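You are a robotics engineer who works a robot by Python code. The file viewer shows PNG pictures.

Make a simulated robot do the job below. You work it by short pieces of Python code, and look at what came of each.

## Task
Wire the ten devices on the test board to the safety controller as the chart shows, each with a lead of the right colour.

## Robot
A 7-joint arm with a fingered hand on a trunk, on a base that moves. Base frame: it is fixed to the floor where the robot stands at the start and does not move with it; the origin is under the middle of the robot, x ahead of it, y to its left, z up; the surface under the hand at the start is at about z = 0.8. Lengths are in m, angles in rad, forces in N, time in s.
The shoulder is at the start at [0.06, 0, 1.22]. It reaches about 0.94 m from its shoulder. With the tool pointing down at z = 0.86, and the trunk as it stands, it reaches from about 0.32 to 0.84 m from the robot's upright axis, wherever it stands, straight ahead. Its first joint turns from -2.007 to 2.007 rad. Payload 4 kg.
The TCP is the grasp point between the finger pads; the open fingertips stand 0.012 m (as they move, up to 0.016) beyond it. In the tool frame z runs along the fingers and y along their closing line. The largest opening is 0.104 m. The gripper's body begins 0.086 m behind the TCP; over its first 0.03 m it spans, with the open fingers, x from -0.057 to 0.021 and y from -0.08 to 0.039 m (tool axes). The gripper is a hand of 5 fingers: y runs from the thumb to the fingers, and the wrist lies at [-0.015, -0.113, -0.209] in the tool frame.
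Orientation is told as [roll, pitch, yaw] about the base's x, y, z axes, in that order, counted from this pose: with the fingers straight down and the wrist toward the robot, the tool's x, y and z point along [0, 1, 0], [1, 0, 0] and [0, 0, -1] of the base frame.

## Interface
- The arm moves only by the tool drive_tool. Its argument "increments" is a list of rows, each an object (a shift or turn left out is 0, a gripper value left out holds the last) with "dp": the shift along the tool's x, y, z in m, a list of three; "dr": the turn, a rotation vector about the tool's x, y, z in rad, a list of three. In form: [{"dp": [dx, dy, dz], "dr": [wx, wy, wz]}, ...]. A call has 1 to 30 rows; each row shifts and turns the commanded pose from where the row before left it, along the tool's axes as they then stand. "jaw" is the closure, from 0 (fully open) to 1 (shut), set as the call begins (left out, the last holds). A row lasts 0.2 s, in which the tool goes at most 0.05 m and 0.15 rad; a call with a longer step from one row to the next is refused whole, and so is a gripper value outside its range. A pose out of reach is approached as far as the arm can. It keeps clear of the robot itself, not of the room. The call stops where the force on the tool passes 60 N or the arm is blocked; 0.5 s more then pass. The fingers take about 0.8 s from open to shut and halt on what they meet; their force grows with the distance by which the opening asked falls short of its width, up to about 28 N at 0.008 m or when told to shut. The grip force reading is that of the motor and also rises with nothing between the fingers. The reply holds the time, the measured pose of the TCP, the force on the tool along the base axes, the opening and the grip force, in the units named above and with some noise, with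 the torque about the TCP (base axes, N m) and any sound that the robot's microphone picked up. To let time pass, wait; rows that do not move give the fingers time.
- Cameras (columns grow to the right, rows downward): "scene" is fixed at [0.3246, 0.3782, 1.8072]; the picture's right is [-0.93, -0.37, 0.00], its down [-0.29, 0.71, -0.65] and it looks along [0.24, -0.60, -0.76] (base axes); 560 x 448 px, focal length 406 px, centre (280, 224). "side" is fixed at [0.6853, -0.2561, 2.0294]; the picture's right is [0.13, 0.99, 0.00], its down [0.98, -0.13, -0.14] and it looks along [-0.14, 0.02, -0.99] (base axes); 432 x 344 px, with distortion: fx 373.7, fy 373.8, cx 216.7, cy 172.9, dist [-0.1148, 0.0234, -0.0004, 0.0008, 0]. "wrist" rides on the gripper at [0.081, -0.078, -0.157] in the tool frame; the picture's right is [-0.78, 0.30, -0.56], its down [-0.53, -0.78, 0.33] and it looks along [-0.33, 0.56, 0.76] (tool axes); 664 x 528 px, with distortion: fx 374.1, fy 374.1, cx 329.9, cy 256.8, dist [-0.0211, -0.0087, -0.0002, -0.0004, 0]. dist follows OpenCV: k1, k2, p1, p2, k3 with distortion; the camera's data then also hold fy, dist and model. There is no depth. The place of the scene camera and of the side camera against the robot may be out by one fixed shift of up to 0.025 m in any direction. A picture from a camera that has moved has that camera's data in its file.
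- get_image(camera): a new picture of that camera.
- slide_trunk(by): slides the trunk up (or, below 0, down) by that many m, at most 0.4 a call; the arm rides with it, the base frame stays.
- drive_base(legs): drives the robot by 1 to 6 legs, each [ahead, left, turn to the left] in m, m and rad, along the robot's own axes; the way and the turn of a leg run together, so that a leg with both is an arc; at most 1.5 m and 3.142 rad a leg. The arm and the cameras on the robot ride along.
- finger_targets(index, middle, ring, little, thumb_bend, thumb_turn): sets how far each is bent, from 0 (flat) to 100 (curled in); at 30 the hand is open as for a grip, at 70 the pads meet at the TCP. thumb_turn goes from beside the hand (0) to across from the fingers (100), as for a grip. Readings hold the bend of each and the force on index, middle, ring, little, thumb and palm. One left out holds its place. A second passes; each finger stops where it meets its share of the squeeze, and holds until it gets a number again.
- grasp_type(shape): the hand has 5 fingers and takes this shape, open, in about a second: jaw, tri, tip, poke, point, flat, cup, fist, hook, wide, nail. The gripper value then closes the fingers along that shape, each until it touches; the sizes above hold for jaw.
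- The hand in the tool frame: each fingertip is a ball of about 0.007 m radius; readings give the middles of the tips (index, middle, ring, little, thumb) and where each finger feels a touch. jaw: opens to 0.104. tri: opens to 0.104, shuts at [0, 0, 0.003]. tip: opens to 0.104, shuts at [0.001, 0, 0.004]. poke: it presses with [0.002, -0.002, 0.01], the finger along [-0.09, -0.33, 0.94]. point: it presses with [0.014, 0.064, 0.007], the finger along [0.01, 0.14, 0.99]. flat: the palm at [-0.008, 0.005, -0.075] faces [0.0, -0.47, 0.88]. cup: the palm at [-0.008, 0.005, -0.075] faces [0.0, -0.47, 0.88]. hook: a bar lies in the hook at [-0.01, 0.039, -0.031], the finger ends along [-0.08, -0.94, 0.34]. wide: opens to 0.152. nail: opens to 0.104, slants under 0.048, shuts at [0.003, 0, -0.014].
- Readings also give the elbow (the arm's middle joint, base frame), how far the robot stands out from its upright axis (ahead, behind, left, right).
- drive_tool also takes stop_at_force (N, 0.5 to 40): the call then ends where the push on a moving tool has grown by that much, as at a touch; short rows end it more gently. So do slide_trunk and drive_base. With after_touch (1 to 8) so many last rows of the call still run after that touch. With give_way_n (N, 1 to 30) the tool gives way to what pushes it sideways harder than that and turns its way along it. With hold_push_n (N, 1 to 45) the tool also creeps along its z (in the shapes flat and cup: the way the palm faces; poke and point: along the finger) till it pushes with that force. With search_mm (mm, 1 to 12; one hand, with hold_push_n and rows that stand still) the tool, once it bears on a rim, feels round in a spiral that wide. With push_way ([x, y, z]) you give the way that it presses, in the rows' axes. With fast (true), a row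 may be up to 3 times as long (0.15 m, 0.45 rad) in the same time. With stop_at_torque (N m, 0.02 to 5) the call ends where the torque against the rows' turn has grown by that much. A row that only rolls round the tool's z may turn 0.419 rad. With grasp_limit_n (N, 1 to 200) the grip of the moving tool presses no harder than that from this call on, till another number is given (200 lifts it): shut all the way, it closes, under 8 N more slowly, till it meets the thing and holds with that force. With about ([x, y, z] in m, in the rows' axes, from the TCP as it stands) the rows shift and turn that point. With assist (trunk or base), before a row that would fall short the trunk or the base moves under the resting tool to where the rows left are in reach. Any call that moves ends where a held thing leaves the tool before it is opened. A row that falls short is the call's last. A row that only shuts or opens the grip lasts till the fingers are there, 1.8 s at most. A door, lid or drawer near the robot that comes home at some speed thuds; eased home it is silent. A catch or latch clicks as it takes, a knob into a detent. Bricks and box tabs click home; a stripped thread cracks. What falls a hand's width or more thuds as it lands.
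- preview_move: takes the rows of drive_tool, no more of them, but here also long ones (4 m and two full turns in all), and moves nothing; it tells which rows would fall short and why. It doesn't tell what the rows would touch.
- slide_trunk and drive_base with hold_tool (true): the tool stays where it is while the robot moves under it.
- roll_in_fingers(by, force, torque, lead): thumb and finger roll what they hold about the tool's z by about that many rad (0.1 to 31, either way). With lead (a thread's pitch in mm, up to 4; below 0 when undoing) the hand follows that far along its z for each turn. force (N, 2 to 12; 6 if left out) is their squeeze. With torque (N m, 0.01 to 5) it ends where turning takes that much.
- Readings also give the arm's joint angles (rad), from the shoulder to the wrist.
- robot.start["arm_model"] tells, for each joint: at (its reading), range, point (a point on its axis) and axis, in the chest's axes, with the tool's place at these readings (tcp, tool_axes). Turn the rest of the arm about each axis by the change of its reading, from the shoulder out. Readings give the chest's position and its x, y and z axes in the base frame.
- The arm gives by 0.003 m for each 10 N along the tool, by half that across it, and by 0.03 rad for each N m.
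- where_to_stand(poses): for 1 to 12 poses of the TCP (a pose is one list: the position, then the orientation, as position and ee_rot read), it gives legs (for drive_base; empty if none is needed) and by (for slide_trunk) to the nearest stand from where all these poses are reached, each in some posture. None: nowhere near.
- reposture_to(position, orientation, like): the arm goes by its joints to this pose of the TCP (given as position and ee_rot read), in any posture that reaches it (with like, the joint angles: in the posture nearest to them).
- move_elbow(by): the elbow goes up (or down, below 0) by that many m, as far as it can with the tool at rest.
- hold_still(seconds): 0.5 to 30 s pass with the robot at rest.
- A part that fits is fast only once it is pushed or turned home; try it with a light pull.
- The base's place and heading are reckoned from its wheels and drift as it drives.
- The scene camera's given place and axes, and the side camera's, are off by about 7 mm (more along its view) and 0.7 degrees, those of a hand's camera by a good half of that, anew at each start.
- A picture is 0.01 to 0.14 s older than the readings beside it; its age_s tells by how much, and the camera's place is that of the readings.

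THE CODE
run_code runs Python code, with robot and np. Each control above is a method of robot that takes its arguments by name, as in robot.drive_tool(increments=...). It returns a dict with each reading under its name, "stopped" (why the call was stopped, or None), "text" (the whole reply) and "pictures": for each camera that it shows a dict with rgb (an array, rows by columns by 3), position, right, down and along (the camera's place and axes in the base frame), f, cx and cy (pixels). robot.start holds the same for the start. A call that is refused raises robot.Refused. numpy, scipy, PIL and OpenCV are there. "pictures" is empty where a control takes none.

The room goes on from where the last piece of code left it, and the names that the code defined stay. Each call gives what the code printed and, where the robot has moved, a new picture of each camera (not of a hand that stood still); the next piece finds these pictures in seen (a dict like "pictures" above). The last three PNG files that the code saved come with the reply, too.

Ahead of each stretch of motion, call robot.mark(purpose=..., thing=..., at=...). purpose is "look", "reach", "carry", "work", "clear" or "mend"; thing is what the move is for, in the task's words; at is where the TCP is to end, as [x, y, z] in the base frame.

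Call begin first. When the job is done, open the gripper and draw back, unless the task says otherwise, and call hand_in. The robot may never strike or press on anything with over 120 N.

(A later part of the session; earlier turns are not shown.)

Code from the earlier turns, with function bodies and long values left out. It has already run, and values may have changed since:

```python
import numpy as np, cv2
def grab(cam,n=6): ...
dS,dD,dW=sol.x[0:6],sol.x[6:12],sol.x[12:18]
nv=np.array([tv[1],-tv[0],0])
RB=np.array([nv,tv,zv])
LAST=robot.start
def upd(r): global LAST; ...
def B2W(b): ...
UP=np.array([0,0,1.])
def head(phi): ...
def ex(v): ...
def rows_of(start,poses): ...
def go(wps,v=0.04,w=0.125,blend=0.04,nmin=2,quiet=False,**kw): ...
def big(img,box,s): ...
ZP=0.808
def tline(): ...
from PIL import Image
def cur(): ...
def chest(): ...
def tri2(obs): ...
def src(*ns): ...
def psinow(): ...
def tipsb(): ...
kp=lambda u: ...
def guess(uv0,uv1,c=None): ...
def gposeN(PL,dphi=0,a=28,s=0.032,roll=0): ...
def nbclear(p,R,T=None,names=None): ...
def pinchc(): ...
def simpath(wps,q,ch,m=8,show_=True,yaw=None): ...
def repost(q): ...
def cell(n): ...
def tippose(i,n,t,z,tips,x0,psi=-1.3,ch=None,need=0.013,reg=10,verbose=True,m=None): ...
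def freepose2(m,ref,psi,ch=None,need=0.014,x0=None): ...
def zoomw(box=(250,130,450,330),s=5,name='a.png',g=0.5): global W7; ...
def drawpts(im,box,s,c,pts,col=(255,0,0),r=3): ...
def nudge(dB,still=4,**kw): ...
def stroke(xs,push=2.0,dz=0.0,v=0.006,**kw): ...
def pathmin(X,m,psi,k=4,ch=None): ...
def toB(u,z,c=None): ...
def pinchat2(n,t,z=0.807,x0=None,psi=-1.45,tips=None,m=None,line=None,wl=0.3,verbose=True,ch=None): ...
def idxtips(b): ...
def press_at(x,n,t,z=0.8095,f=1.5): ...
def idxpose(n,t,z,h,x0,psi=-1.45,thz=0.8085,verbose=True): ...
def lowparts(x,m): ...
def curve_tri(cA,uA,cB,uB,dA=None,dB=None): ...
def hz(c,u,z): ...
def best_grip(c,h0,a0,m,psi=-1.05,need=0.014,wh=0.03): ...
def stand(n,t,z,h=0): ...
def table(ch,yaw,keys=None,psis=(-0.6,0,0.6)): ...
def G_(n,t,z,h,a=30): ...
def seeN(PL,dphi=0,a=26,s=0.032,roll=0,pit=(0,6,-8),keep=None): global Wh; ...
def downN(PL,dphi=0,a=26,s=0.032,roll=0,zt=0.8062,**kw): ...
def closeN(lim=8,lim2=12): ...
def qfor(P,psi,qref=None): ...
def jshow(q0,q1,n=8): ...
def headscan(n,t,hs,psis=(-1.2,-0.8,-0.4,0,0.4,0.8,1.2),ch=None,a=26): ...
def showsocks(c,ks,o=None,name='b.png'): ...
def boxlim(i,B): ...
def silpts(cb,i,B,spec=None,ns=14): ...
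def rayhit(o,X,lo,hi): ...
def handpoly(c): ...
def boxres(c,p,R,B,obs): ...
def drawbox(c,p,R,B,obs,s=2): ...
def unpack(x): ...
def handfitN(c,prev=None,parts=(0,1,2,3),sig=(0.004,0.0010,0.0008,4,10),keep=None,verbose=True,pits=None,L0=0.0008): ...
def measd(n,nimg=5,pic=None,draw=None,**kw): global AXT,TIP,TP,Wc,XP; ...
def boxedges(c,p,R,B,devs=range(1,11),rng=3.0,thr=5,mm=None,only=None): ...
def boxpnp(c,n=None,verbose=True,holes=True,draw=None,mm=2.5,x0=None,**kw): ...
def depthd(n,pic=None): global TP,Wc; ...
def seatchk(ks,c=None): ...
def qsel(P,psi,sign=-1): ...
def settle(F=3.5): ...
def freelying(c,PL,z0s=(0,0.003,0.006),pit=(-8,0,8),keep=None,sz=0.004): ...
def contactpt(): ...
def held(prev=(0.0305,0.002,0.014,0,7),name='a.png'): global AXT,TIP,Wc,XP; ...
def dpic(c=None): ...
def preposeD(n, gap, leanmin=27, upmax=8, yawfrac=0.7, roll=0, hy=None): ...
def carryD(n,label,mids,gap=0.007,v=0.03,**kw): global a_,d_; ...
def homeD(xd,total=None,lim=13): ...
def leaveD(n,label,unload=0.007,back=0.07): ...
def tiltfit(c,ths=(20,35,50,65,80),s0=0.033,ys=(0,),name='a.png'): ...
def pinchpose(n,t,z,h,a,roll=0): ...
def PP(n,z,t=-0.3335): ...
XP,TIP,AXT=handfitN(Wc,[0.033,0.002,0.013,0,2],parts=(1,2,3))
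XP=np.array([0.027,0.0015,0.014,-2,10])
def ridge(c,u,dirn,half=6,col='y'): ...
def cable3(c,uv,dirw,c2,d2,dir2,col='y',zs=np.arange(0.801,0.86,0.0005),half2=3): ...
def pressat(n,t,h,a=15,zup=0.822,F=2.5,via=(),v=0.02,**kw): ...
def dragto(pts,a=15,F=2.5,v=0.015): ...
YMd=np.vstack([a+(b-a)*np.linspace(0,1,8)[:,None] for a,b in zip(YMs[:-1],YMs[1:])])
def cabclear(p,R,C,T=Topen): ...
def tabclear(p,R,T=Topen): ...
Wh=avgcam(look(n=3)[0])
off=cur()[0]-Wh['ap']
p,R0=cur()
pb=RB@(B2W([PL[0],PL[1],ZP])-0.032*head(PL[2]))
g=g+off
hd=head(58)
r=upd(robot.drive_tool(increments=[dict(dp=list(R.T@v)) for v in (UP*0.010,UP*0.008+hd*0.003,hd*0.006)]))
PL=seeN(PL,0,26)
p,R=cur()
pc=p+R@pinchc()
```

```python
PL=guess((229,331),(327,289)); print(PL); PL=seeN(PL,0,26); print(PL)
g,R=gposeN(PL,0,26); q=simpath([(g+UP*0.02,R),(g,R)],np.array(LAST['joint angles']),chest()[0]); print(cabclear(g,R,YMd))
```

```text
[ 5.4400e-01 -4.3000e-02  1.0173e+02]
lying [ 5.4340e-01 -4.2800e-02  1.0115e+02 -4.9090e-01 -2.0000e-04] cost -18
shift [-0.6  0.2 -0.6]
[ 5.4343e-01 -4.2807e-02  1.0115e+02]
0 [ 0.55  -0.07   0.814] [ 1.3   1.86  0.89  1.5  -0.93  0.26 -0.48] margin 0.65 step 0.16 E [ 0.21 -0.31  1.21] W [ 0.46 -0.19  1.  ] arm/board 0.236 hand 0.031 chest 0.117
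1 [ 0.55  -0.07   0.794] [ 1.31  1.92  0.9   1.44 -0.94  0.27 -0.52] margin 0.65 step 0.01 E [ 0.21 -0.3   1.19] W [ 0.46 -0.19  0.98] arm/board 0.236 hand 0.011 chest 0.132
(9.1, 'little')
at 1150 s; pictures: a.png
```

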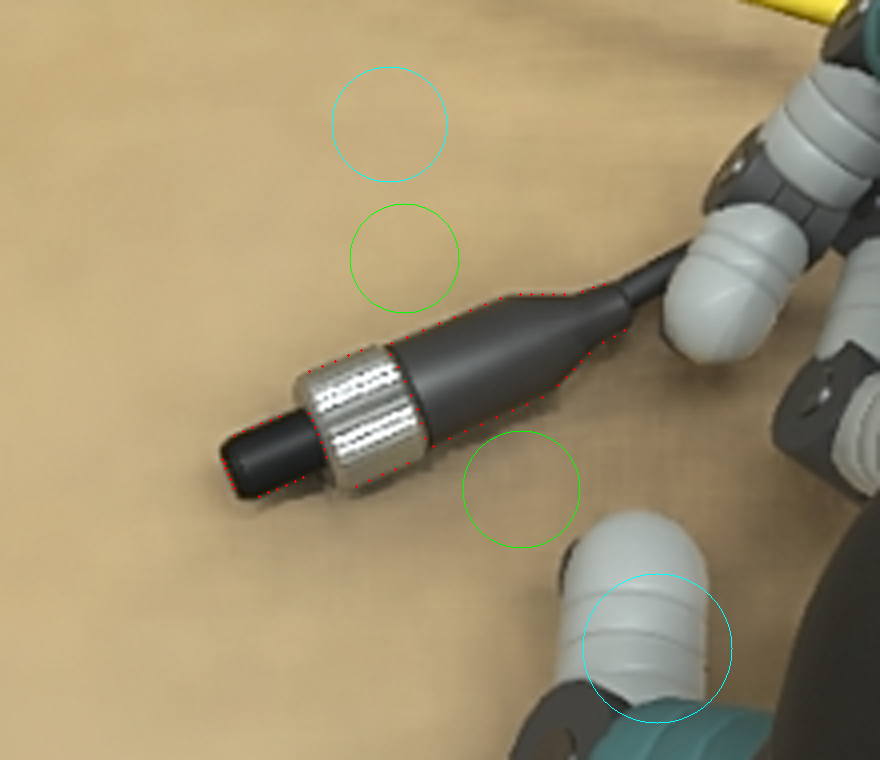

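```python
g,R=gposeN(PL,-5,26); p,R0=cur()
robot.mark(purpose='reach',thing='black plug of port 9 lead',at=[float(x) for x in g])
r=go([(g+UP*0.028,R)],v=0.02); print('psi',psinow())
PL=seeN(PL,-5,26)
if np.hypot(PL[0]-0.5434,PL[1]+0.0428)<0.004:
    r=downN(PL,-5,26,zt=0.8072); settle(); closeN(); held(); print('delta',dpic())
```

```text
rows 8 err mm [ 0.2 -0.8  1.1] deg 0.01
TCP(board) [ 0.5503 -0.0704  0.8232] {'t': 1152.3, 'stopped': None, 'ft_force': [0.7, -0.2, -0.1], 'finger_gap': 0.0214, 'grip_force': 0.0, 'joint angles': [1.281, 1.787, 0.813, 1.571, -0.922, 0.117, -0.358]}
psi 1.1400000000000001
lying [ 5.4300e-01 -4.4000e-02  1.0278e+02  9.7400e-02  1.0000e-04] cost 22
shift [-0.4 -1.1  1.6]
rows 6 err mm [-0.4  0.8 -0.3] deg 0.17
TCP(board) [ 0.5509 -0.0703  0.7941] {'t': 1154.0, 'stopped': None, 'ft_force': [-0.5, 0.1, 5.1], 'finger_gap': 0.0213, 'grip_force': 0.0, 'joint angles': [1.307, 1.901, 0.86, 1.478, -0.948, 0.192, -0.456]}
F [-0.5, 0.1, 5.1] M [-0.05, 0.04, 0.0] [1.0, 1.8, 0.0, 0.0, 2.3, 0.0] touch [[0.5683, -0.0735, 0.7992], [0.5563, -0.09, 0.8113], None, None, [0.5306, -0.077, 0.8]] tips [[0.569, -0.072, 0.8068], [0.532, -0.0771, 0.8092]]
shut 8.1 0.0101 [10.0, 0.1, 0.1, 0.1, 8.6, 0.0] [-1.3, 0.2, 3.2] [0.8077 0.8096]
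lift None 5.6 0.009 [5.9, 0.1, 0.0, 0.0, 5.8, 0.0] [0.8186 0.8204]
   idx [ -4.8 -10.7  12.5] thb [-5.9 14.4 14.2] touch [-5.2 -5.6 12.5] [-5.2  8.2 14.6]
hand: s,L,U,yaw,pitch [30.4  2.6 16.3  5.1  8.1] sd [0.1 0.3 0.6 0.3 0.7] spread [0.1 0.1 0.2 0.5 1.2] 9 finger mid [-5.3  1.8 13.4] cost 23
delta by touch 0.5
delta 1.9374341150903698
at 1157 s; pictures: scene, wrist, side, a.png
```

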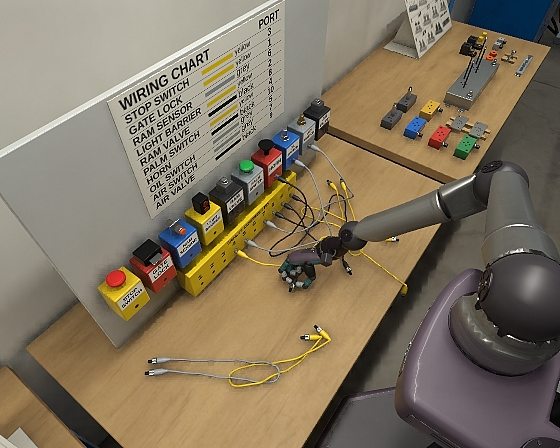

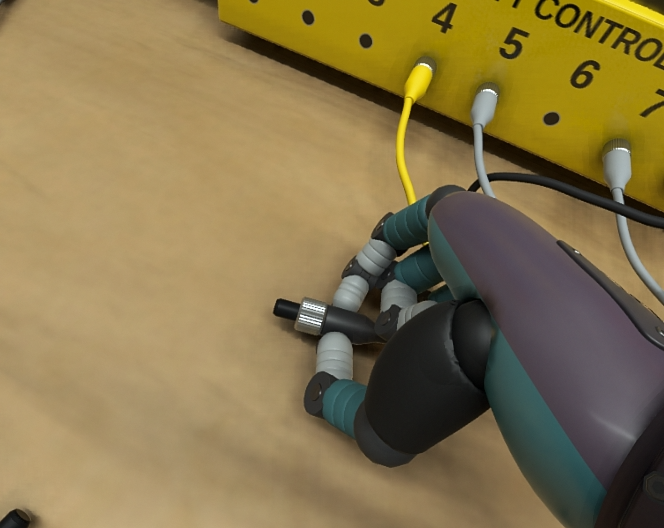

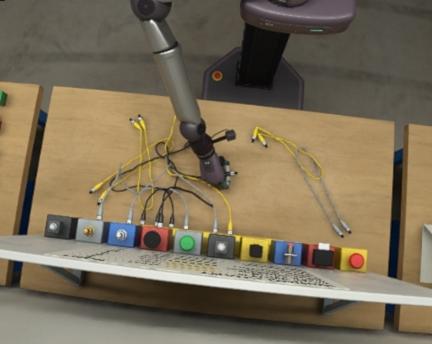

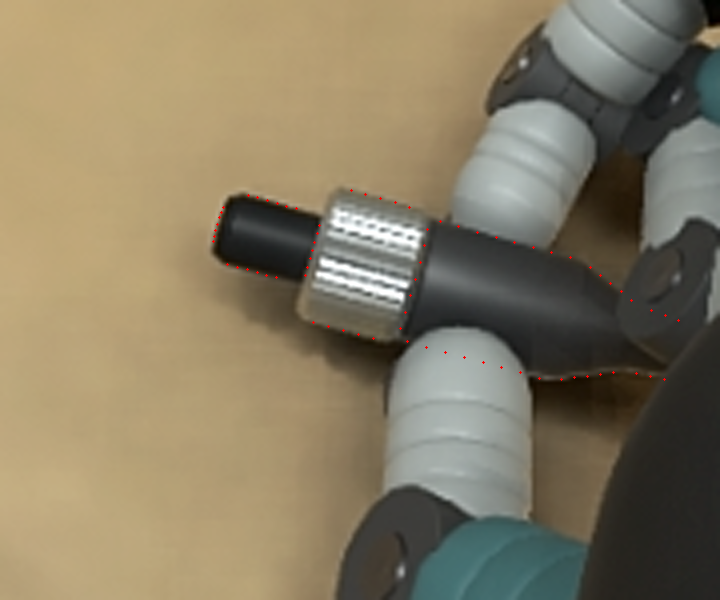

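```python
W1=[pinchpose(0.51,-0.10,0.865,85,26),pinchpose(0.46,-0.20,0.89,45,26),pinchpose(0.45,-0.33,0.90,0,26),pinchpose(0.47,-0.43,0.89,-50,26)]
W2=[pinchpose(0.50,-0.53,0.88,-72,26),pinchpose(0.52,-0.62,0.88,-78,26)]
pp,Rp=preposeD('d10',0.007); W3=[pinchpose(0.58,-0.56,0.93,-35,26),(pp-0.04*nv,Rp),(pp,Rp)]
q=simpath(W1+W2+W3,np.array(LAST['joint angles']),chest()[0])
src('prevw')
```

```text
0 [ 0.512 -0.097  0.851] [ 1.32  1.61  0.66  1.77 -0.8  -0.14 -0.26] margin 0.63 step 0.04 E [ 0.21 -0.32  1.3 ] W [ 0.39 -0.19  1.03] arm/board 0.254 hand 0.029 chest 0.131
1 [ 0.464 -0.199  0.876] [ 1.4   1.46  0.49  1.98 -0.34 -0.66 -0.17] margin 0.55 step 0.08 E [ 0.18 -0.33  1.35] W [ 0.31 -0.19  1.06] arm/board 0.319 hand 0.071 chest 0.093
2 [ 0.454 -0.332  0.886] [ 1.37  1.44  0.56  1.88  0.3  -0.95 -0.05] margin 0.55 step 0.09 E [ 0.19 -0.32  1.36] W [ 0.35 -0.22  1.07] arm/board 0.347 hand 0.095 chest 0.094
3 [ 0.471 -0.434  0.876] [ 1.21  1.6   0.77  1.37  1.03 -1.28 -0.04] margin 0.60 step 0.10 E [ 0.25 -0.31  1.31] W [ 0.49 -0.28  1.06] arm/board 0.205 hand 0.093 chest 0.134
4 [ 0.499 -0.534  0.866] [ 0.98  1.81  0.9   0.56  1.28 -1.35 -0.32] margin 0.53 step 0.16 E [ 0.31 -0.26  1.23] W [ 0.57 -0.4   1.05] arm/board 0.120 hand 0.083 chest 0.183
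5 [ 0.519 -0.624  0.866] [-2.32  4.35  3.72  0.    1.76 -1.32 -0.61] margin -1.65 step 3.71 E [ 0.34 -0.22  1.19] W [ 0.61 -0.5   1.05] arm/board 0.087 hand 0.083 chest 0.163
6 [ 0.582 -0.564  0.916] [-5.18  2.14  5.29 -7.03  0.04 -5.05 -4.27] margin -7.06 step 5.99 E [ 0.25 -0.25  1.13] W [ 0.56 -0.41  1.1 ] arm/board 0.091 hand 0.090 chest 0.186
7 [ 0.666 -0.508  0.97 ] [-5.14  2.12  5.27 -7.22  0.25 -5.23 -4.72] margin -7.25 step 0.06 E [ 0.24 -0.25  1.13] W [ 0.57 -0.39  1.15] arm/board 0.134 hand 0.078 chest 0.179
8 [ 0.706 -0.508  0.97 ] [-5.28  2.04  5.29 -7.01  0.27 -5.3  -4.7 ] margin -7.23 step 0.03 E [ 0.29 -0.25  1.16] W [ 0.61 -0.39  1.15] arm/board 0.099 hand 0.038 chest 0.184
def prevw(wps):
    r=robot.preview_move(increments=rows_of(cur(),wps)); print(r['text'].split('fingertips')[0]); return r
at 1157 s; pictures: none, as the robot has not moved
```

```python
W1=[pinchpose(0.51,-0.10,0.86,85,26),pinchpose(0.46,-0.20,0.885,45,26),pinchpose(0.445,-0.32,0.89,0,26),pinchpose(0.445,-0.42,0.885,-45,26)]
W2=[pinchpose(0.435,-0.52,0.875,-68,26),pinchpose(0.43,-0.58,0.87,-72,26)]
W3=[pinchpose(0.53,-0.55,0.92,-35,26),(pp-0.04*nv,Rp),(pp,Rp)]
q=simpath(W1+W2+W3,np.array(LAST['joint angles']),chest()[0])
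robot.mark(purpose='carry',thing='black lead from port 9 to AIR VALVE',at=[float(x) for x in pp])
r=go(W1,v=0.035,blend=0.03,jaw=1.0,grasp_limit_n=20); tline(); print('psi',psinow())
held(XP); S=grab('scene',4); Image.fromarray(big(S['rgb'],(230,150,420,310),5)).save('b.png')
```

```text
0 [ 0.512 -0.097  0.846] [ 1.32  1.63  0.66  1.76 -0.81 -0.14 -0.27] margin 0.63 step 0.04 E [ 0.21 -0.32  1.3 ] W [ 0.39 -0.19  1.03] arm/board 0.254 hand 0.028 chest 0.131
1 [ 0.464 -0.199  0.871] [ 1.4   1.47  0.49  1.97 -0.35 -0.66 -0.18] margin 0.55 step 0.08 E [ 0.18 -0.33  1.35] W [ 0.31 -0.19  1.05] arm/board 0.319 hand 0.066 chest 0.094
2 [ 0.449 -0.322  0.876] [ 1.39  1.48  0.57  1.89  0.27 -0.99 -0.06] margin 0.55 step 0.08 E [ 0.18 -0.33  1.35] W [ 0.34 -0.21  1.06] arm/board 0.352 hand 0.089 chest 0.094
3 [ 0.446 -0.424  0.871] [ 1.29  1.6   0.76  1.5   0.9  -1.26 -0.02] margin 0.58 step 0.09 E [ 0.22 -0.32  1.31] W [ 0.45 -0.27  1.05] arm/board 0.243 hand 0.088 chest 0.126
4 [ 0.435 -0.524  0.861] [ 1.22  1.72  0.85  0.98  1.14 -1.32 -0.17] margin 0.66 step 0.08 E [ 0.24 -0.31  1.26] W [ 0.5  -0.38  1.04] arm/board 0.195 hand 0.078 chest 0.171
5 [ 0.429 -0.584  0.856] [ 1.15  1.81  0.89  0.63  1.2  -1.26 -0.36] margin 0.59 step 0.06 E [ 0.26 -0.29  1.23] W [ 0.5  -0.45  1.04] arm/board 0.190 hand 0.073 chest 0.203
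6 [ 0.532 -0.554  0.906] [ 1.21  1.63  0.84  0.99  1.02 -0.98 -0.56] margin 0.67 step 0.07 E [ 0.24 -0.31  1.29] W [ 0.51 -0.4   1.09] arm/board 0.184 hand 0.080 chest 0.210
7 [ 0.666 -0.508  0.97 ] [ 1.11  1.56  0.91  0.93  1.1  -0.69 -1.01] margin 0.75 step 0.08 E [ 0.27 -0.3   1.32] W [ 0.57 -0.39  1.15] arm/board 0.136 hand 0.078 chest 0.211
8 [ 0.706 -0.508  0.97 ] [ 1.    1.62  0.95  0.72  1.19 -0.7  -1.14] margin 0.69 step 0.03 E [ 0.31 -0.28  1.3 ] W [ 0.61 -0.39  1.15] arm/board 0.099 hand 0.038 chest 0.224
rows 22 err mm [ 0.6  1.1 -0.7] deg 0.2
TCP(board) [ 0.4469 -0.4228  0.8704] {'t': 1161.9, 'stopped': None, 'ft_force': [0.1, 0.4, 0.0], 'finger_gap': 0.0078, 'grip_force': 8.6, 'joint angles': [1.309, 1.63, 0.78, 1.491, 0.86, -1.278, -0.026]}
   idx [-2.8 -9.6 13.3] thb [-5.9 14.4 14.2] touch [-3.7 -6.7 13.4] [-4.   8.  14.3]
psi 0.96
hand: s,L,U,yaw,pitch [30.4  1.7 14.9 -0.1  9.4] sd [0.1 0.2 0.4 0.3 0.6] spread [0. 0. 0. 0. 0.] 3 finger mid [-4.3  2.4 13.8] cost 15
delta by touch 0.3
at 1164 s; pictures: scene, wrist, side, a.png, b.png
```

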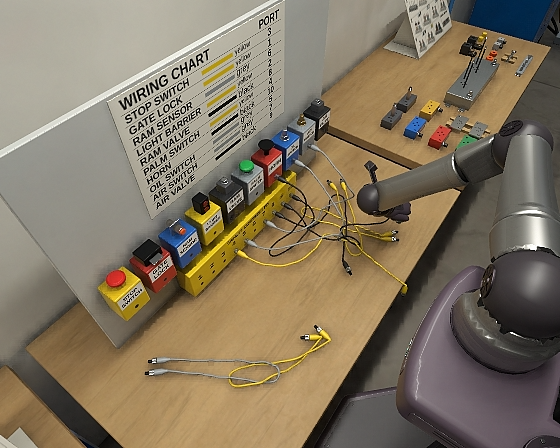

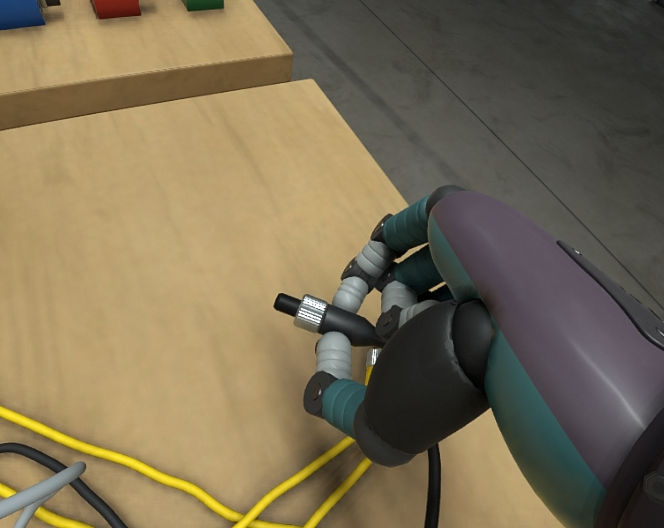

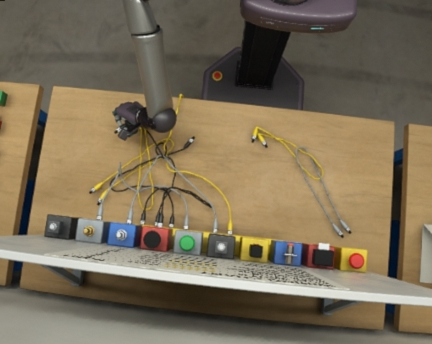

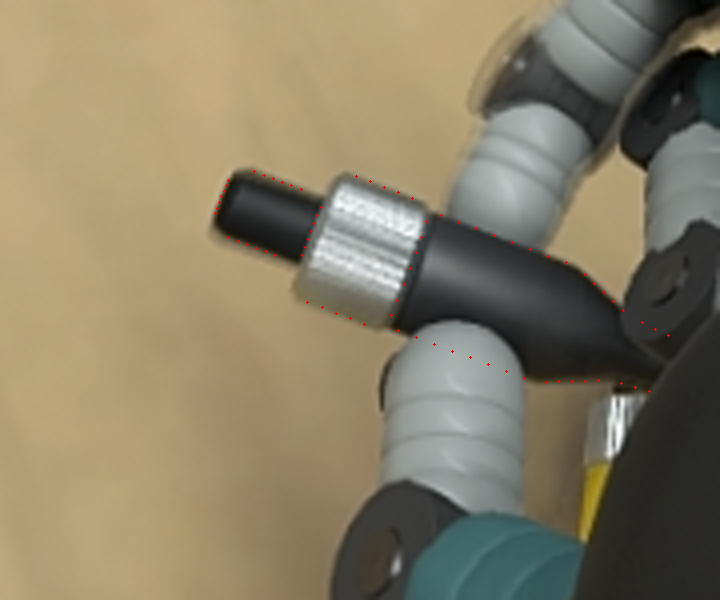

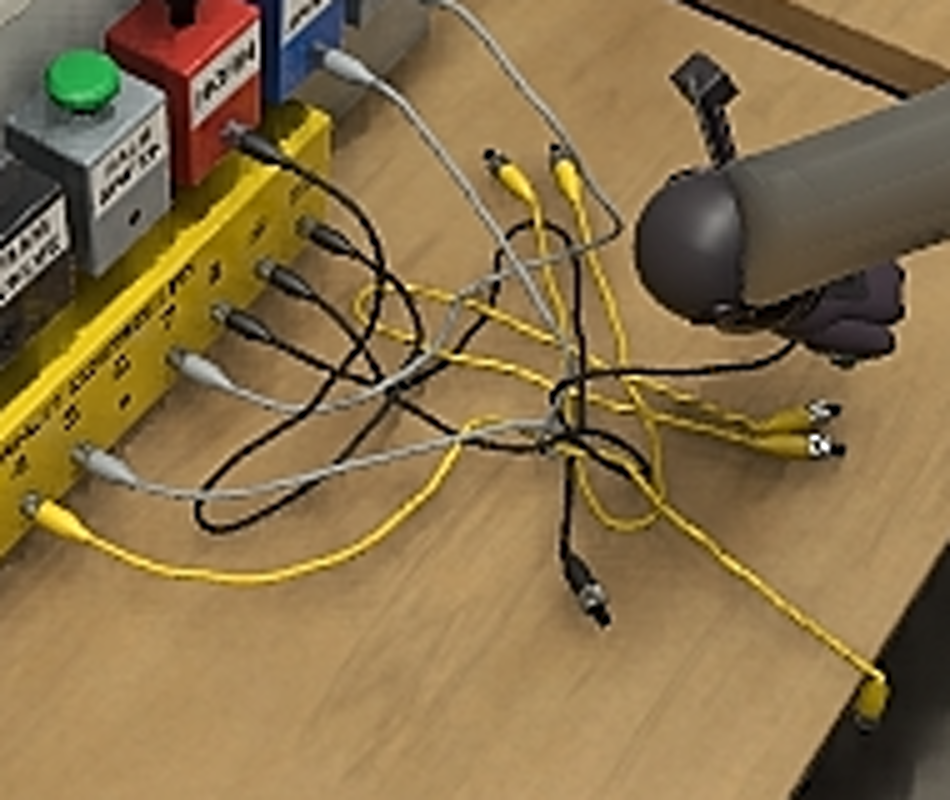

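```python
W2=[pinchpose(0.435,-0.50,0.875,-68,26),pinchpose(0.43,-0.57,0.87,-72,26)]
r=go(W2,v=0.02,blend=0.02,stop_at_force=3.5); tline(); print((RB@np.array(r['ft_force'])).round(1))
held(XP); S=grab('scene',4); Image.fromarray(big(S['rgb'],(230,150,420,310),5)).save('b.png')
```

```text
rows 10 err mm [ 5.3 63.5  4.5] deg 3.66
TCP(board) [ 0.4339 -0.5097  0.8603] {'t': 1168.1, 'stopped': "stopped in row 7: the force on the tool changed by as much as was asked; the commanded pose now lies on the row's line, as far along as the tool got", 'ft_force': [1.6, 2.7, -0.1], 'finger_gap': 0.0076, 'grip_force': 20.1, 'joint angles': [1.229, 1.738, 0.862, 1.019, 1.119, -1.34, -0.129]}
   idx [-3.7 -9.7 13.8] thb [-7.4 13.5 12.9] touch [-4.  -6.6 14.3] [-6.6  8.5 14.3]
[ 0.9  3.  -0.1]
hand: s,L,U,yaw,pitch [30.3  2.3 15.4  4.4  7.9] sd [0.1 0.2 0.5 0.3 0.7] spread [0.1 0.1 0.2 0.4 1. ] 10 finger mid [-5.6  1.9 13.4] cost 21
delta by touch 2.5
at 1169 s; pictures: scene, wrist, side, a.png, b.png
```

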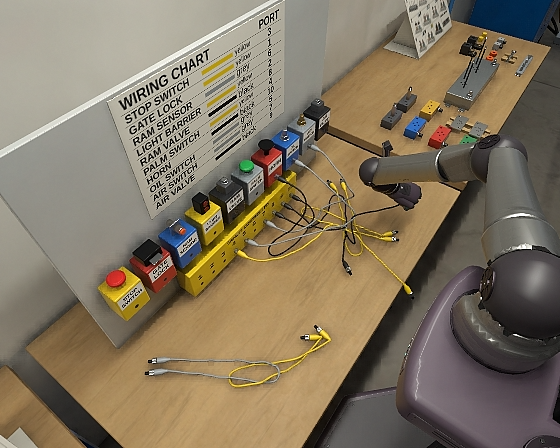

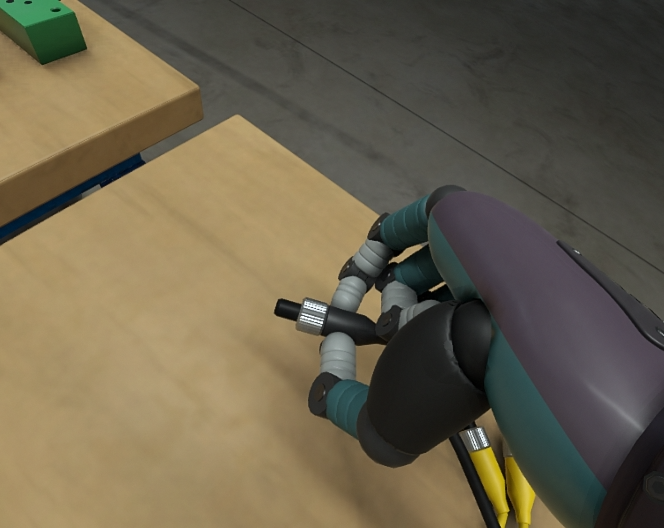

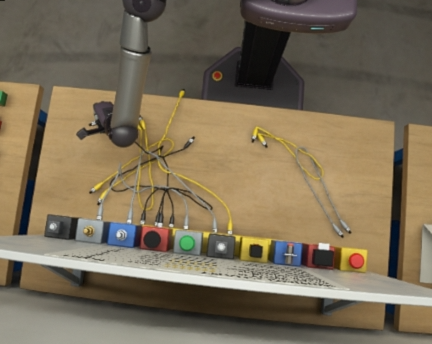

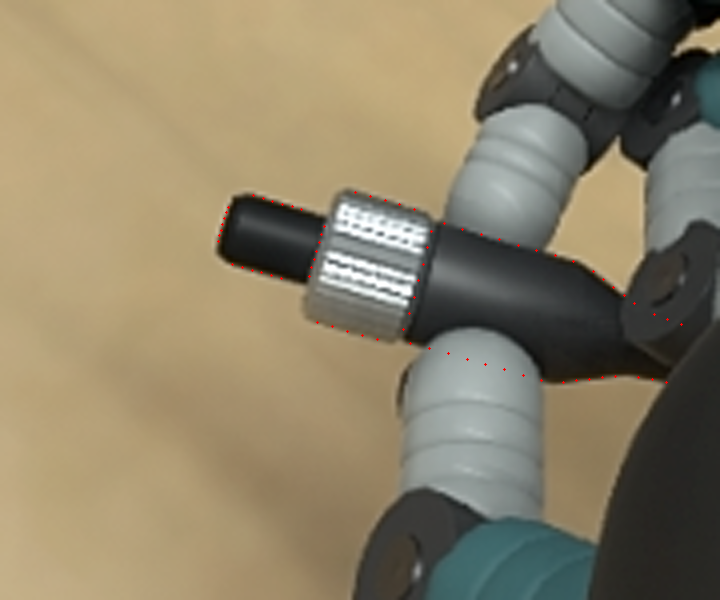

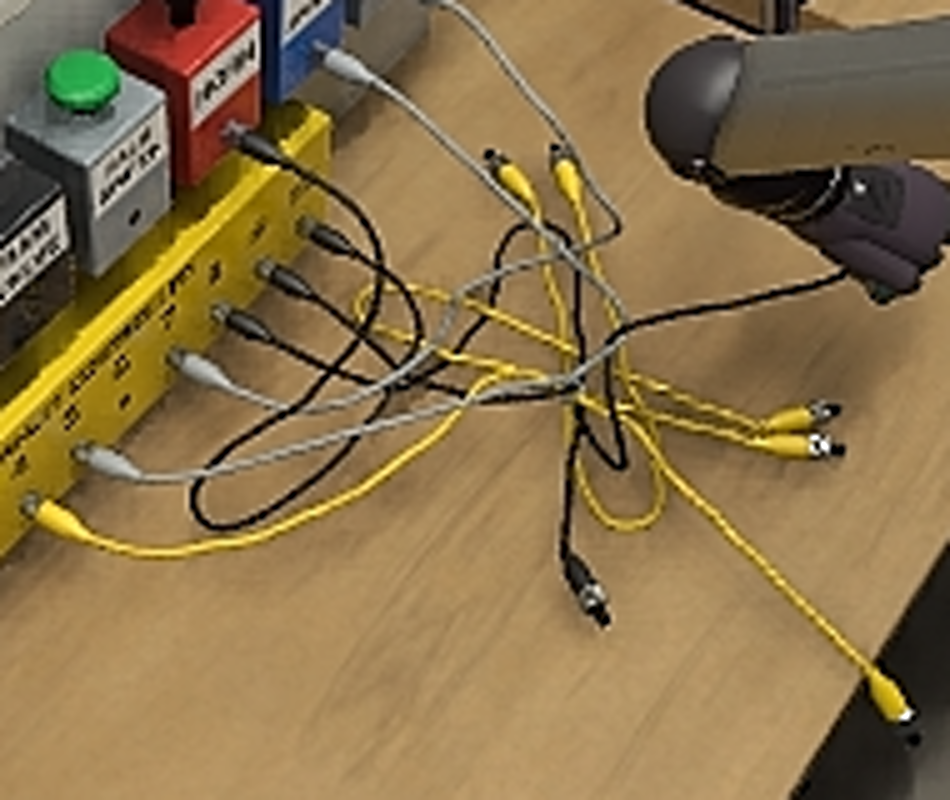

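```python
D=grab('side',4)
print('hitch',tri2([(S,dS,(355.5,217)),(D,dD,(152,153))]))
W3=[pinchpose(0.53,-0.52,0.92,-62,36),pinchpose(0.60,-0.56,0.955,-58,42),pinchpose(0.625,-0.61,0.975,-58,42)]
q=simpath(W3,np.array(LAST['joint angles']),chest()[0])
for w_ in W3: print(nbclear(*w_))
Image.fromarray(big(D['rgb'],(80,80,250,240),6)).save('a.png')
```

```text
hitch (array([ 0.513, -0.321,  0.892]), [np.float64(2.9), np.float64(2.7)])
0 [ 0.531 -0.526  0.907] [ 1.05  1.72  0.88  0.86  1.04 -1.3  -0.11] margin 0.67 step 0.03 E [ 0.29 -0.28  1.27] W [ 0.57 -0.35  1.07] arm/board 0.127 hand 0.083 chest 0.199
1 [ 0.602 -0.567  0.943] [ 0.88  1.78  0.91  0.48  1.04 -1.17 -0.27] margin 0.44 step 0.06 E [ 0.34 -0.24  1.25] W [ 0.62 -0.38  1.09] arm/board 0.076 hand 0.076 chest 0.215
2 [ 0.627 -0.617  0.963] [ 0.71  1.88  1.   -0.01  1.14 -1.05 -0.58] margin -0.04 step 0.24 E [ 0.37 -0.2   1.22] W [ 0.64 -0.43  1.11] arm/board 0.052 hand 0.052 chest 0.236
(104.2, 'wrist')
(71.4, 'flange')
(81.4, 'flange')
at 1169 s; pictures: a.png
```

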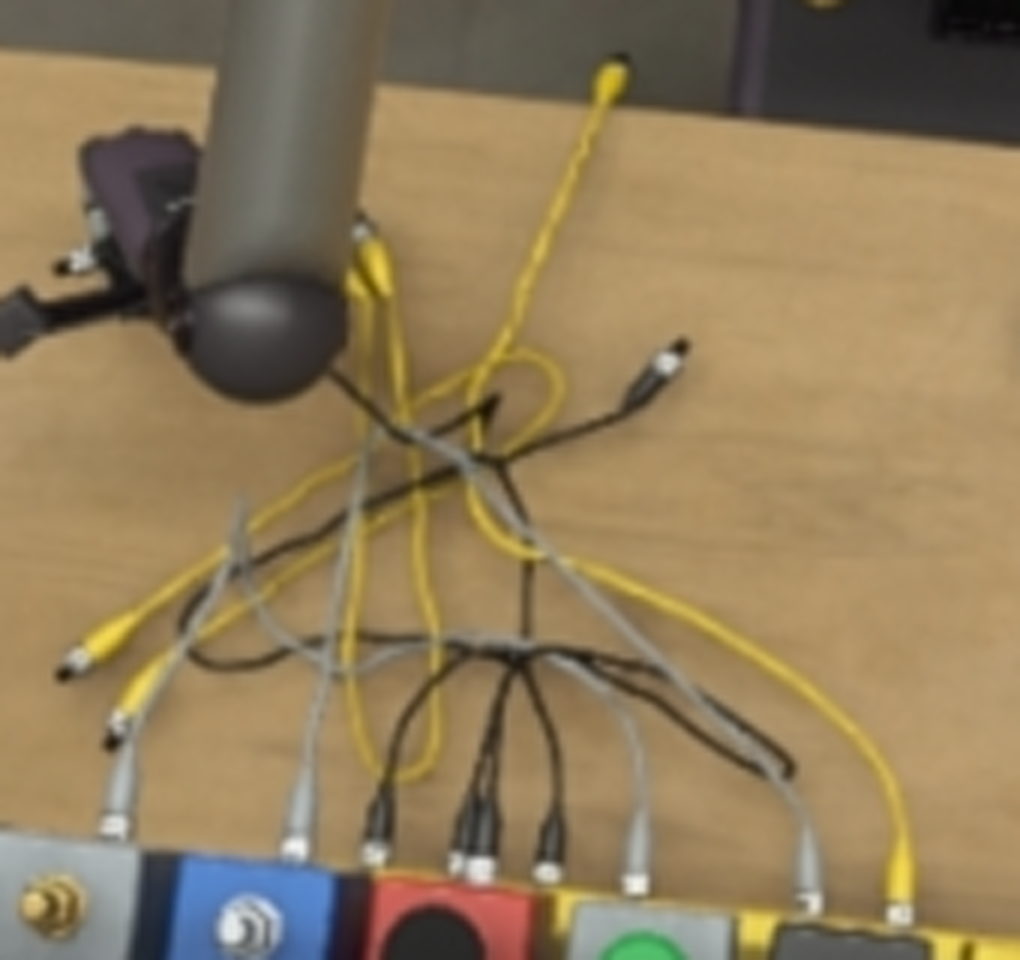

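```python
W3=[pinchpose(0.48,-0.495,0.895,-66,31),pinchpose(0.55,-0.51,0.93,-60,38),pinchpose(0.605,-0.565,0.96,-56,42)]
r=go(W3,v=0.02,blend=0.02,stop_at_force=3.5); tline(); print((RB@np.array(r['ft_force'])).round(1))
held(XP); S=grab('scene',4); Image.fromarray(big(S['rgb'],(230,150,420,310),5)).save('b.png')
```

```text
rows 13 err mm [-2.  -2.1  1.1] deg 0.55
TCP(board) [ 0.6057 -0.5745  0.9488] {'t': 1178.7, 'stopped': None, 'ft_force': [-0.1, 1.5, -1.4], 'finger_gap': 0.008, 'grip_force': 12.9, 'joint angles': [0.894, 1.759, 0.89, 0.504, 1.056, -1.145, -0.281]}
   idx [-4.9 -9.8 12.5] thb [-6.7 14.2 12.8] touch [-4.4 -6.6 12.9] [-6.5  9.1 14. ]
[-0.5  1.4 -1.4]
hand: s,L,U,yaw,pitch [30.8  2.3 15.3 -0.6  9.3] sd [0.1 0.2 0.4 0.3 0.6] spread [0.1 0.1 0.1 0.4 1. ] 5 finger mid [-5.8  2.2 12.6] cost 18
delta by touch 2.1
at 1180 s; pictures: scene, wrist, side, a.png, b.png
```

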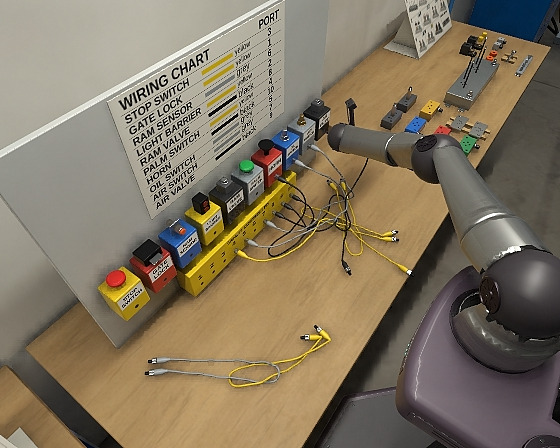

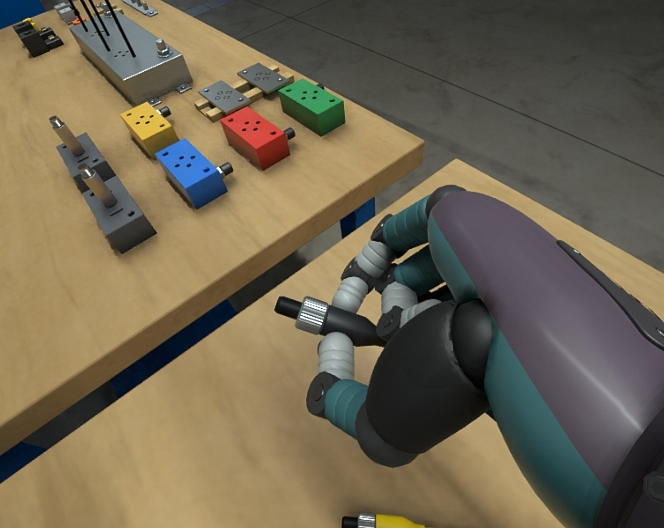

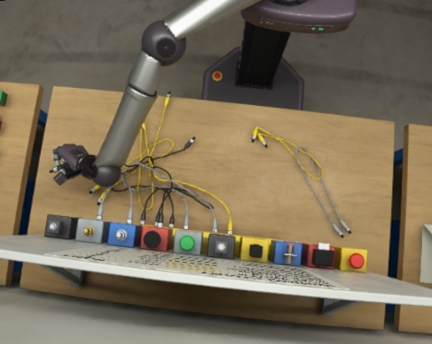

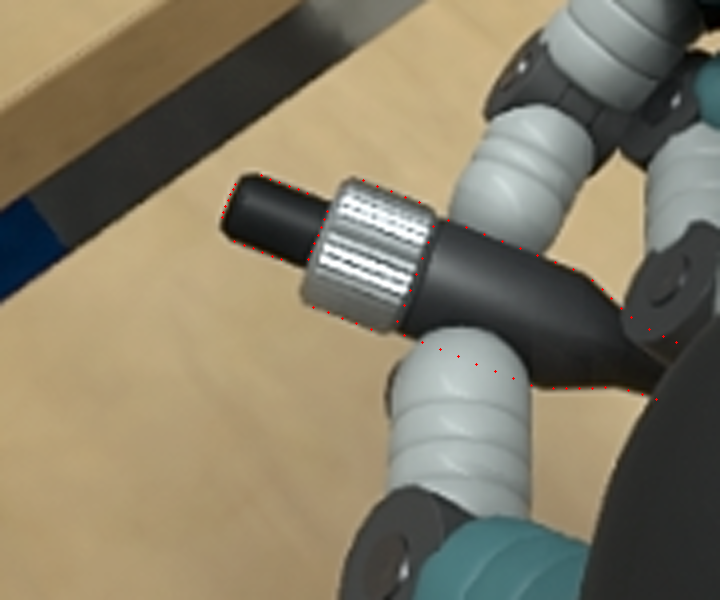

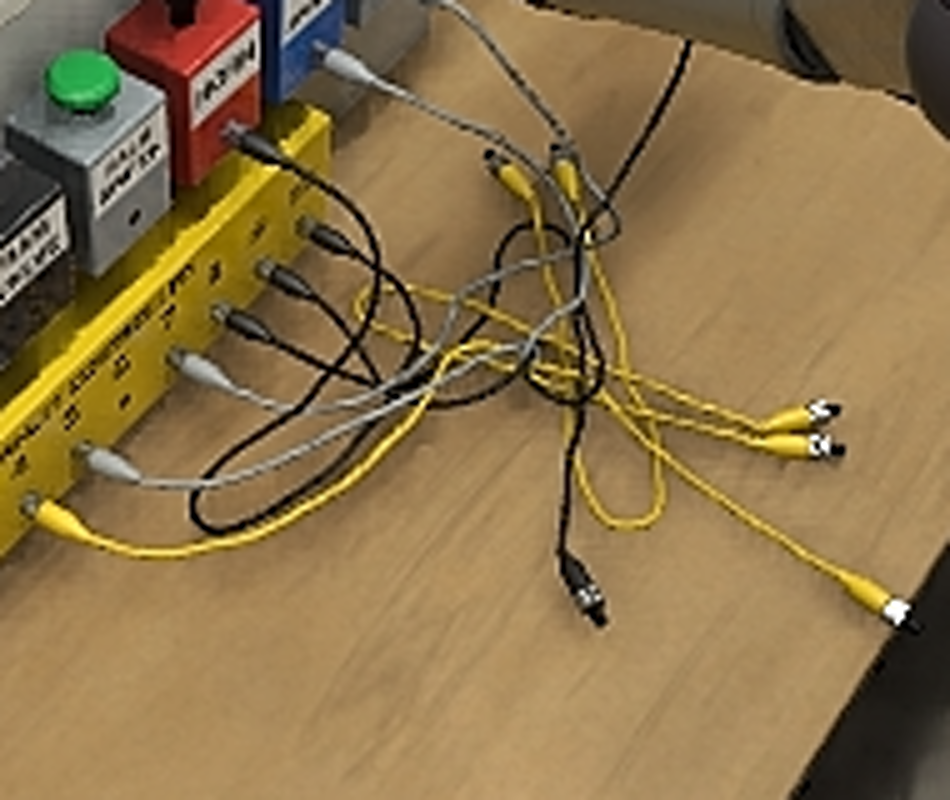

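```python
W3=[pinchpose(0.598,-0.625,0.962,-40,42)]
q=simpath(W3,np.array(LAST['joint angles']),chest()[0])
r=go(W3,v=0.012,w=0.06,stop_at_force=2.5); tline(); print((RB@np.array(r['ft_force'])).round(1))
held(XP); S=grab('scene',4); Image.fromarray(big(S['rgb'],(230,150,420,310),5)).save('b.png')
```

```text
0 [ 0.602 -0.632  0.95 ] [ 1.02  1.75  0.86  0.5   1.   -0.81 -0.49] margin 0.47 step 0.05 E [ 0.3  -0.28  1.26] W [ 0.56 -0.45  1.1 ] arm/board 0.085 hand 0.085 chest 0.230
rows 7 err mm [-0.4  1.3 -0.7] deg 0.18
TCP(board) [ 0.6021 -0.6304  0.9497] {'t': 1182.7, 'stopped': None, 'ft_force': [0.4, 1.3, -0.4], 'finger_gap': 0.007, 'grip_force': 8.8, 'joint angles': [1.025, 1.745, 0.852, 0.52, 1.0, -0.813, -0.471]}
   idx [-3.9 -9.9 12.4] thb [-6.7 14.2 12.8] touch [-3.8 -5.8 13.2] [-6.6  8.4 13.5]
[ 0.1  1.4 -0.4]
hand: s,L,U,yaw,pitch [30.6  2.2 14.8  1.6  9.4] sd [0.1 0.2 0.5 0.3 0.7] spread [0. 0. 0. 0. 0.] 1 finger mid [-5.3  2.2 12.6] cost 28
delta by touch 1.9
at 1184 s; pictures: scene, wrist, side, a.png, b.png
```

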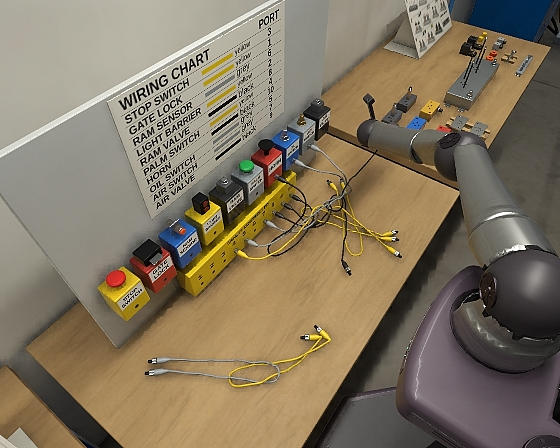

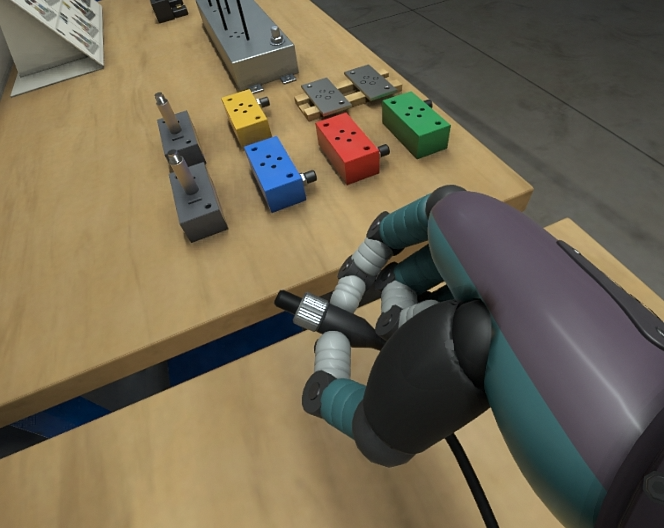

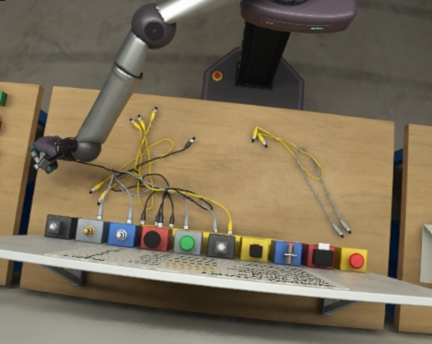

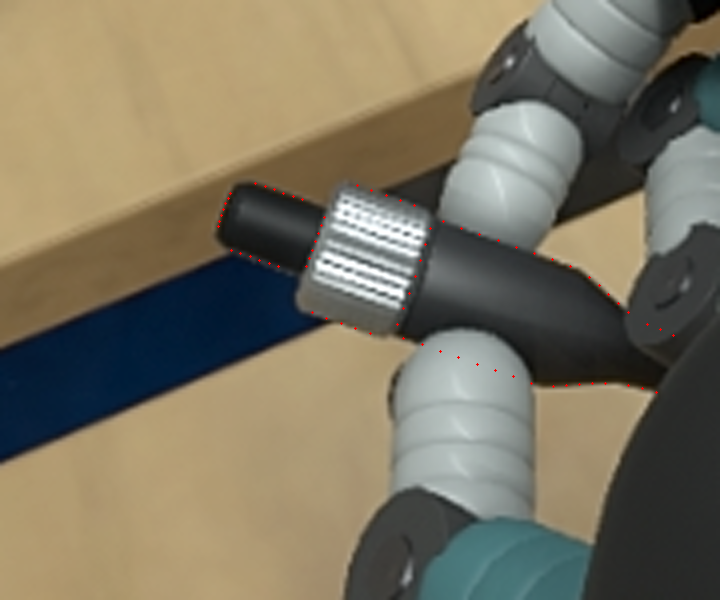

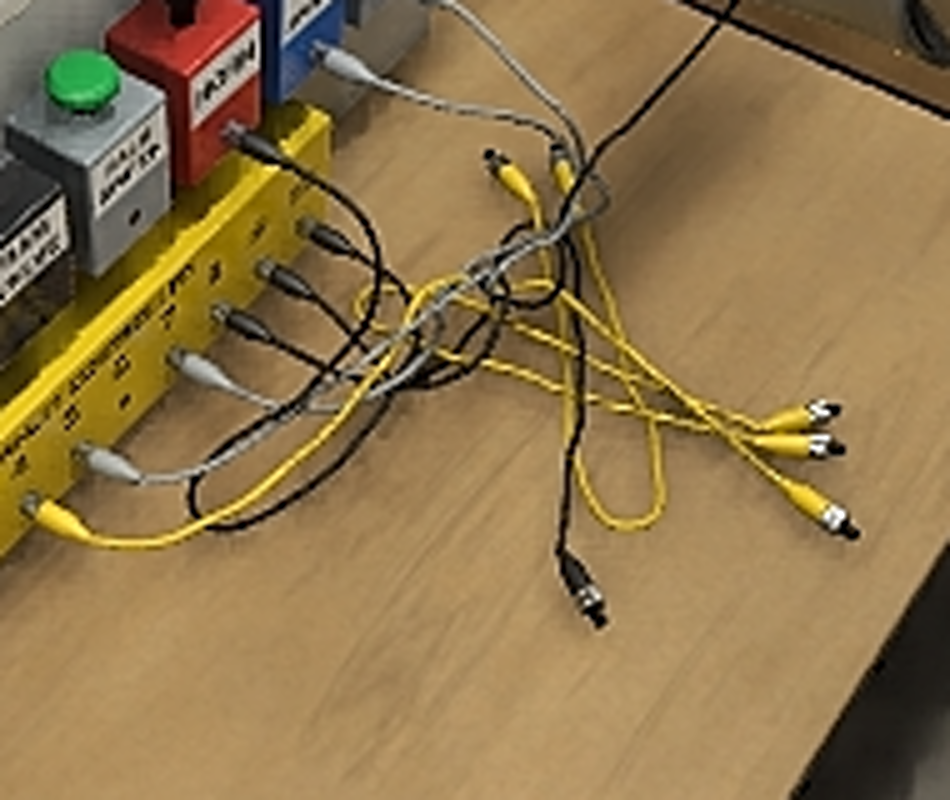

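```python
r=carryD('d10','black lead from port 9 to AIR VALVE',[pinchpose(0.615,-0.56,0.975,-20,35)],gap=0.008,v=0.025)
```

```text
clear 0.041 plugs (32.8, 'thumbp') plug yaw/pitch [-0.5  3.4] cam [ 0.705 -0.417  1.167]
end q [ 1.    1.6   0.87  0.74  1.24 -0.63 -1.15]
rows 10 err mm [-0.2  0.1  0.7] deg 0.22
TCP(board) [ 0.7049 -0.5069  0.9718] {'t': 1187.1, 'stopped': None, 'ft_force': [0.4, 0.2, -0.4], 'finger_gap': 0.0084, 'grip_force': 8.7, 'joint angles': [1.002, 1.597, 0.874, 0.747, 1.246, -0.634, -1.155]}
   idx [-5.4 -9.6 13.6] thb [-6.2 13.9 14.2] touch [-4.3 -5.7 14.6] [-6.2  8.7 13.5]
hand: s,L,U,yaw,pitch [31.2  2.2 15.  -2.8 13.2] sd [0.1 0.2 0.4 0.3 0.6] spread [0. 0. 0. 0. 0.] 3 finger mid [-5.8  2.2 13.9] cost 22
boxpnp n=67 score 59 holes {} shift [1.9 0.2 0.4] mrad [-2.3 -1.3 -1.6] sd [0.06 0.1  0.1 ]
socket - tip [ 6.3  2.1 -3.9] yaw/pitch [-4.7  7.2] hand yaw -2.0 lean 27.1 cam 0.013
delta pic 1.0
at 1187 s; pictures: scene, wrist, side, a.png
```

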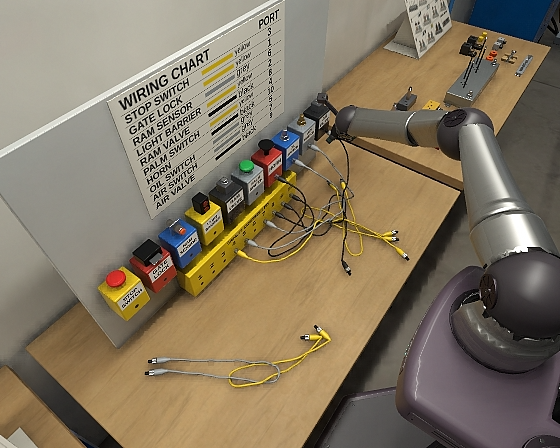

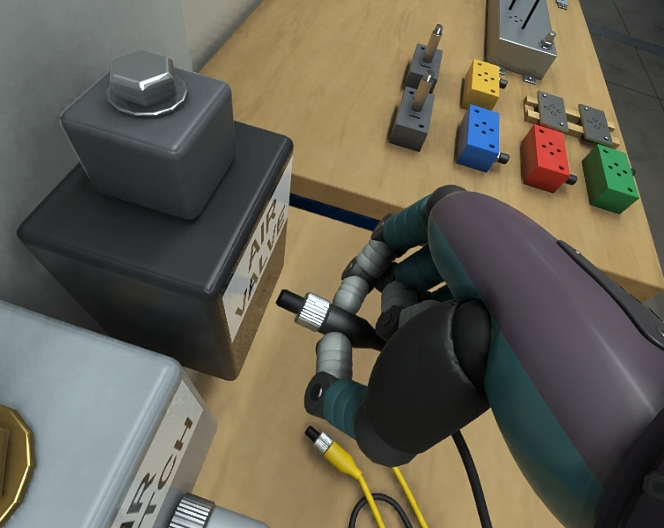

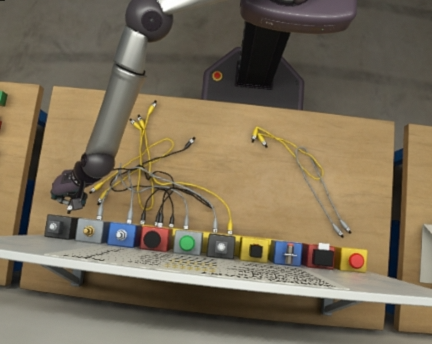

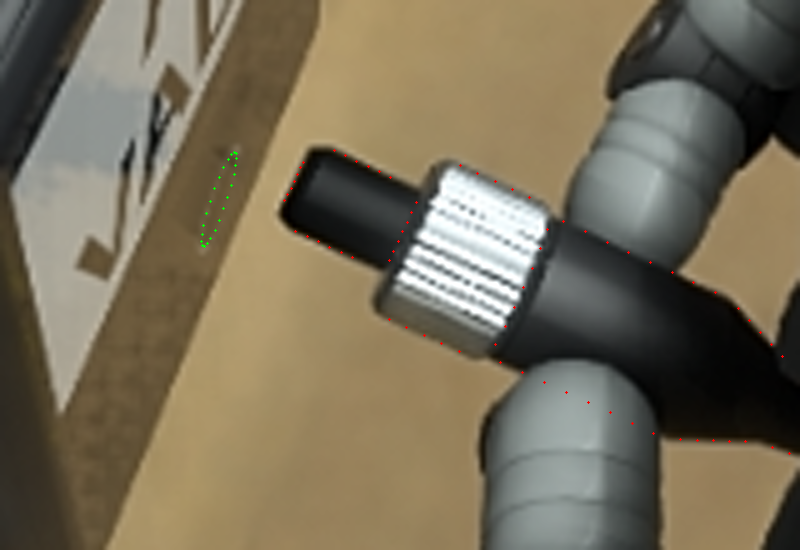

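```python
def tipmove(db,yaw=0.,lean=0.,prof=(0.4,0.8,1.0),still=0,**kw):
    p,R=cur(); T0=p+R@TIP; ps=[]
    for s in list(prof)+[1.0]*still:
        S=ex(UP*np.radians(yaw)*s)@R@ex(np.array([0,np.radians(lean)*s,0])); ps.append((T0+B2W(np.array(db)*s)-S@TIP,S))
    r=upd(robot.drive_tool(increments=rows_of((p,R),ps),**kw)); print('F',(RB@np.array(r['ft_force'])).round(1),'grip',r['grip_force'],r['stopped'],'HEARD',r.get('heard')); tline(); return r
robot.mark(purpose='work',thing='black lead plug into AIR VALVE',at=[float(x) for x in cur()[0]+nv*0.017])
tipmove([0.0032,0.0021,-0.0039],yaw=3,lean=-1,still=1,jaw=1.0,grasp_limit_n=13)
d_,a_=measd('d10',nimg=6)
```

```text
F [-1.   0.  -0.5] grip 5.6 None HEARD None
   idx [ -4.8 -11.6  13.1] thb [-6.2 13.3 13.8] touch [-4.6 -5.7 13.3] [-6.6  7.9 12.9]
hand: s,L,U,yaw,pitch [30.6  1.8 14.3 -0.4 15.5] sd [0.1 0.2 0.4 0.3 0.6] spread [0.  0.  0.  0.  0.1] 5 finger mid [-5.5  0.8 13.5] cost 20
boxpnp n=63 score 58 holes {} shift [1.2 0.6 0.2] mrad [-2.4 -1.  -0.4] sd [0.06 0.11 0.1 ]
socket - tip [ 3.4 -0.8 -0.5] yaw/pitch [0.6 8.7] hand yaw 1.0 lean 26.2 cam 0.012
at 1189 s; pictures: scene, wrist, side, a.png
```

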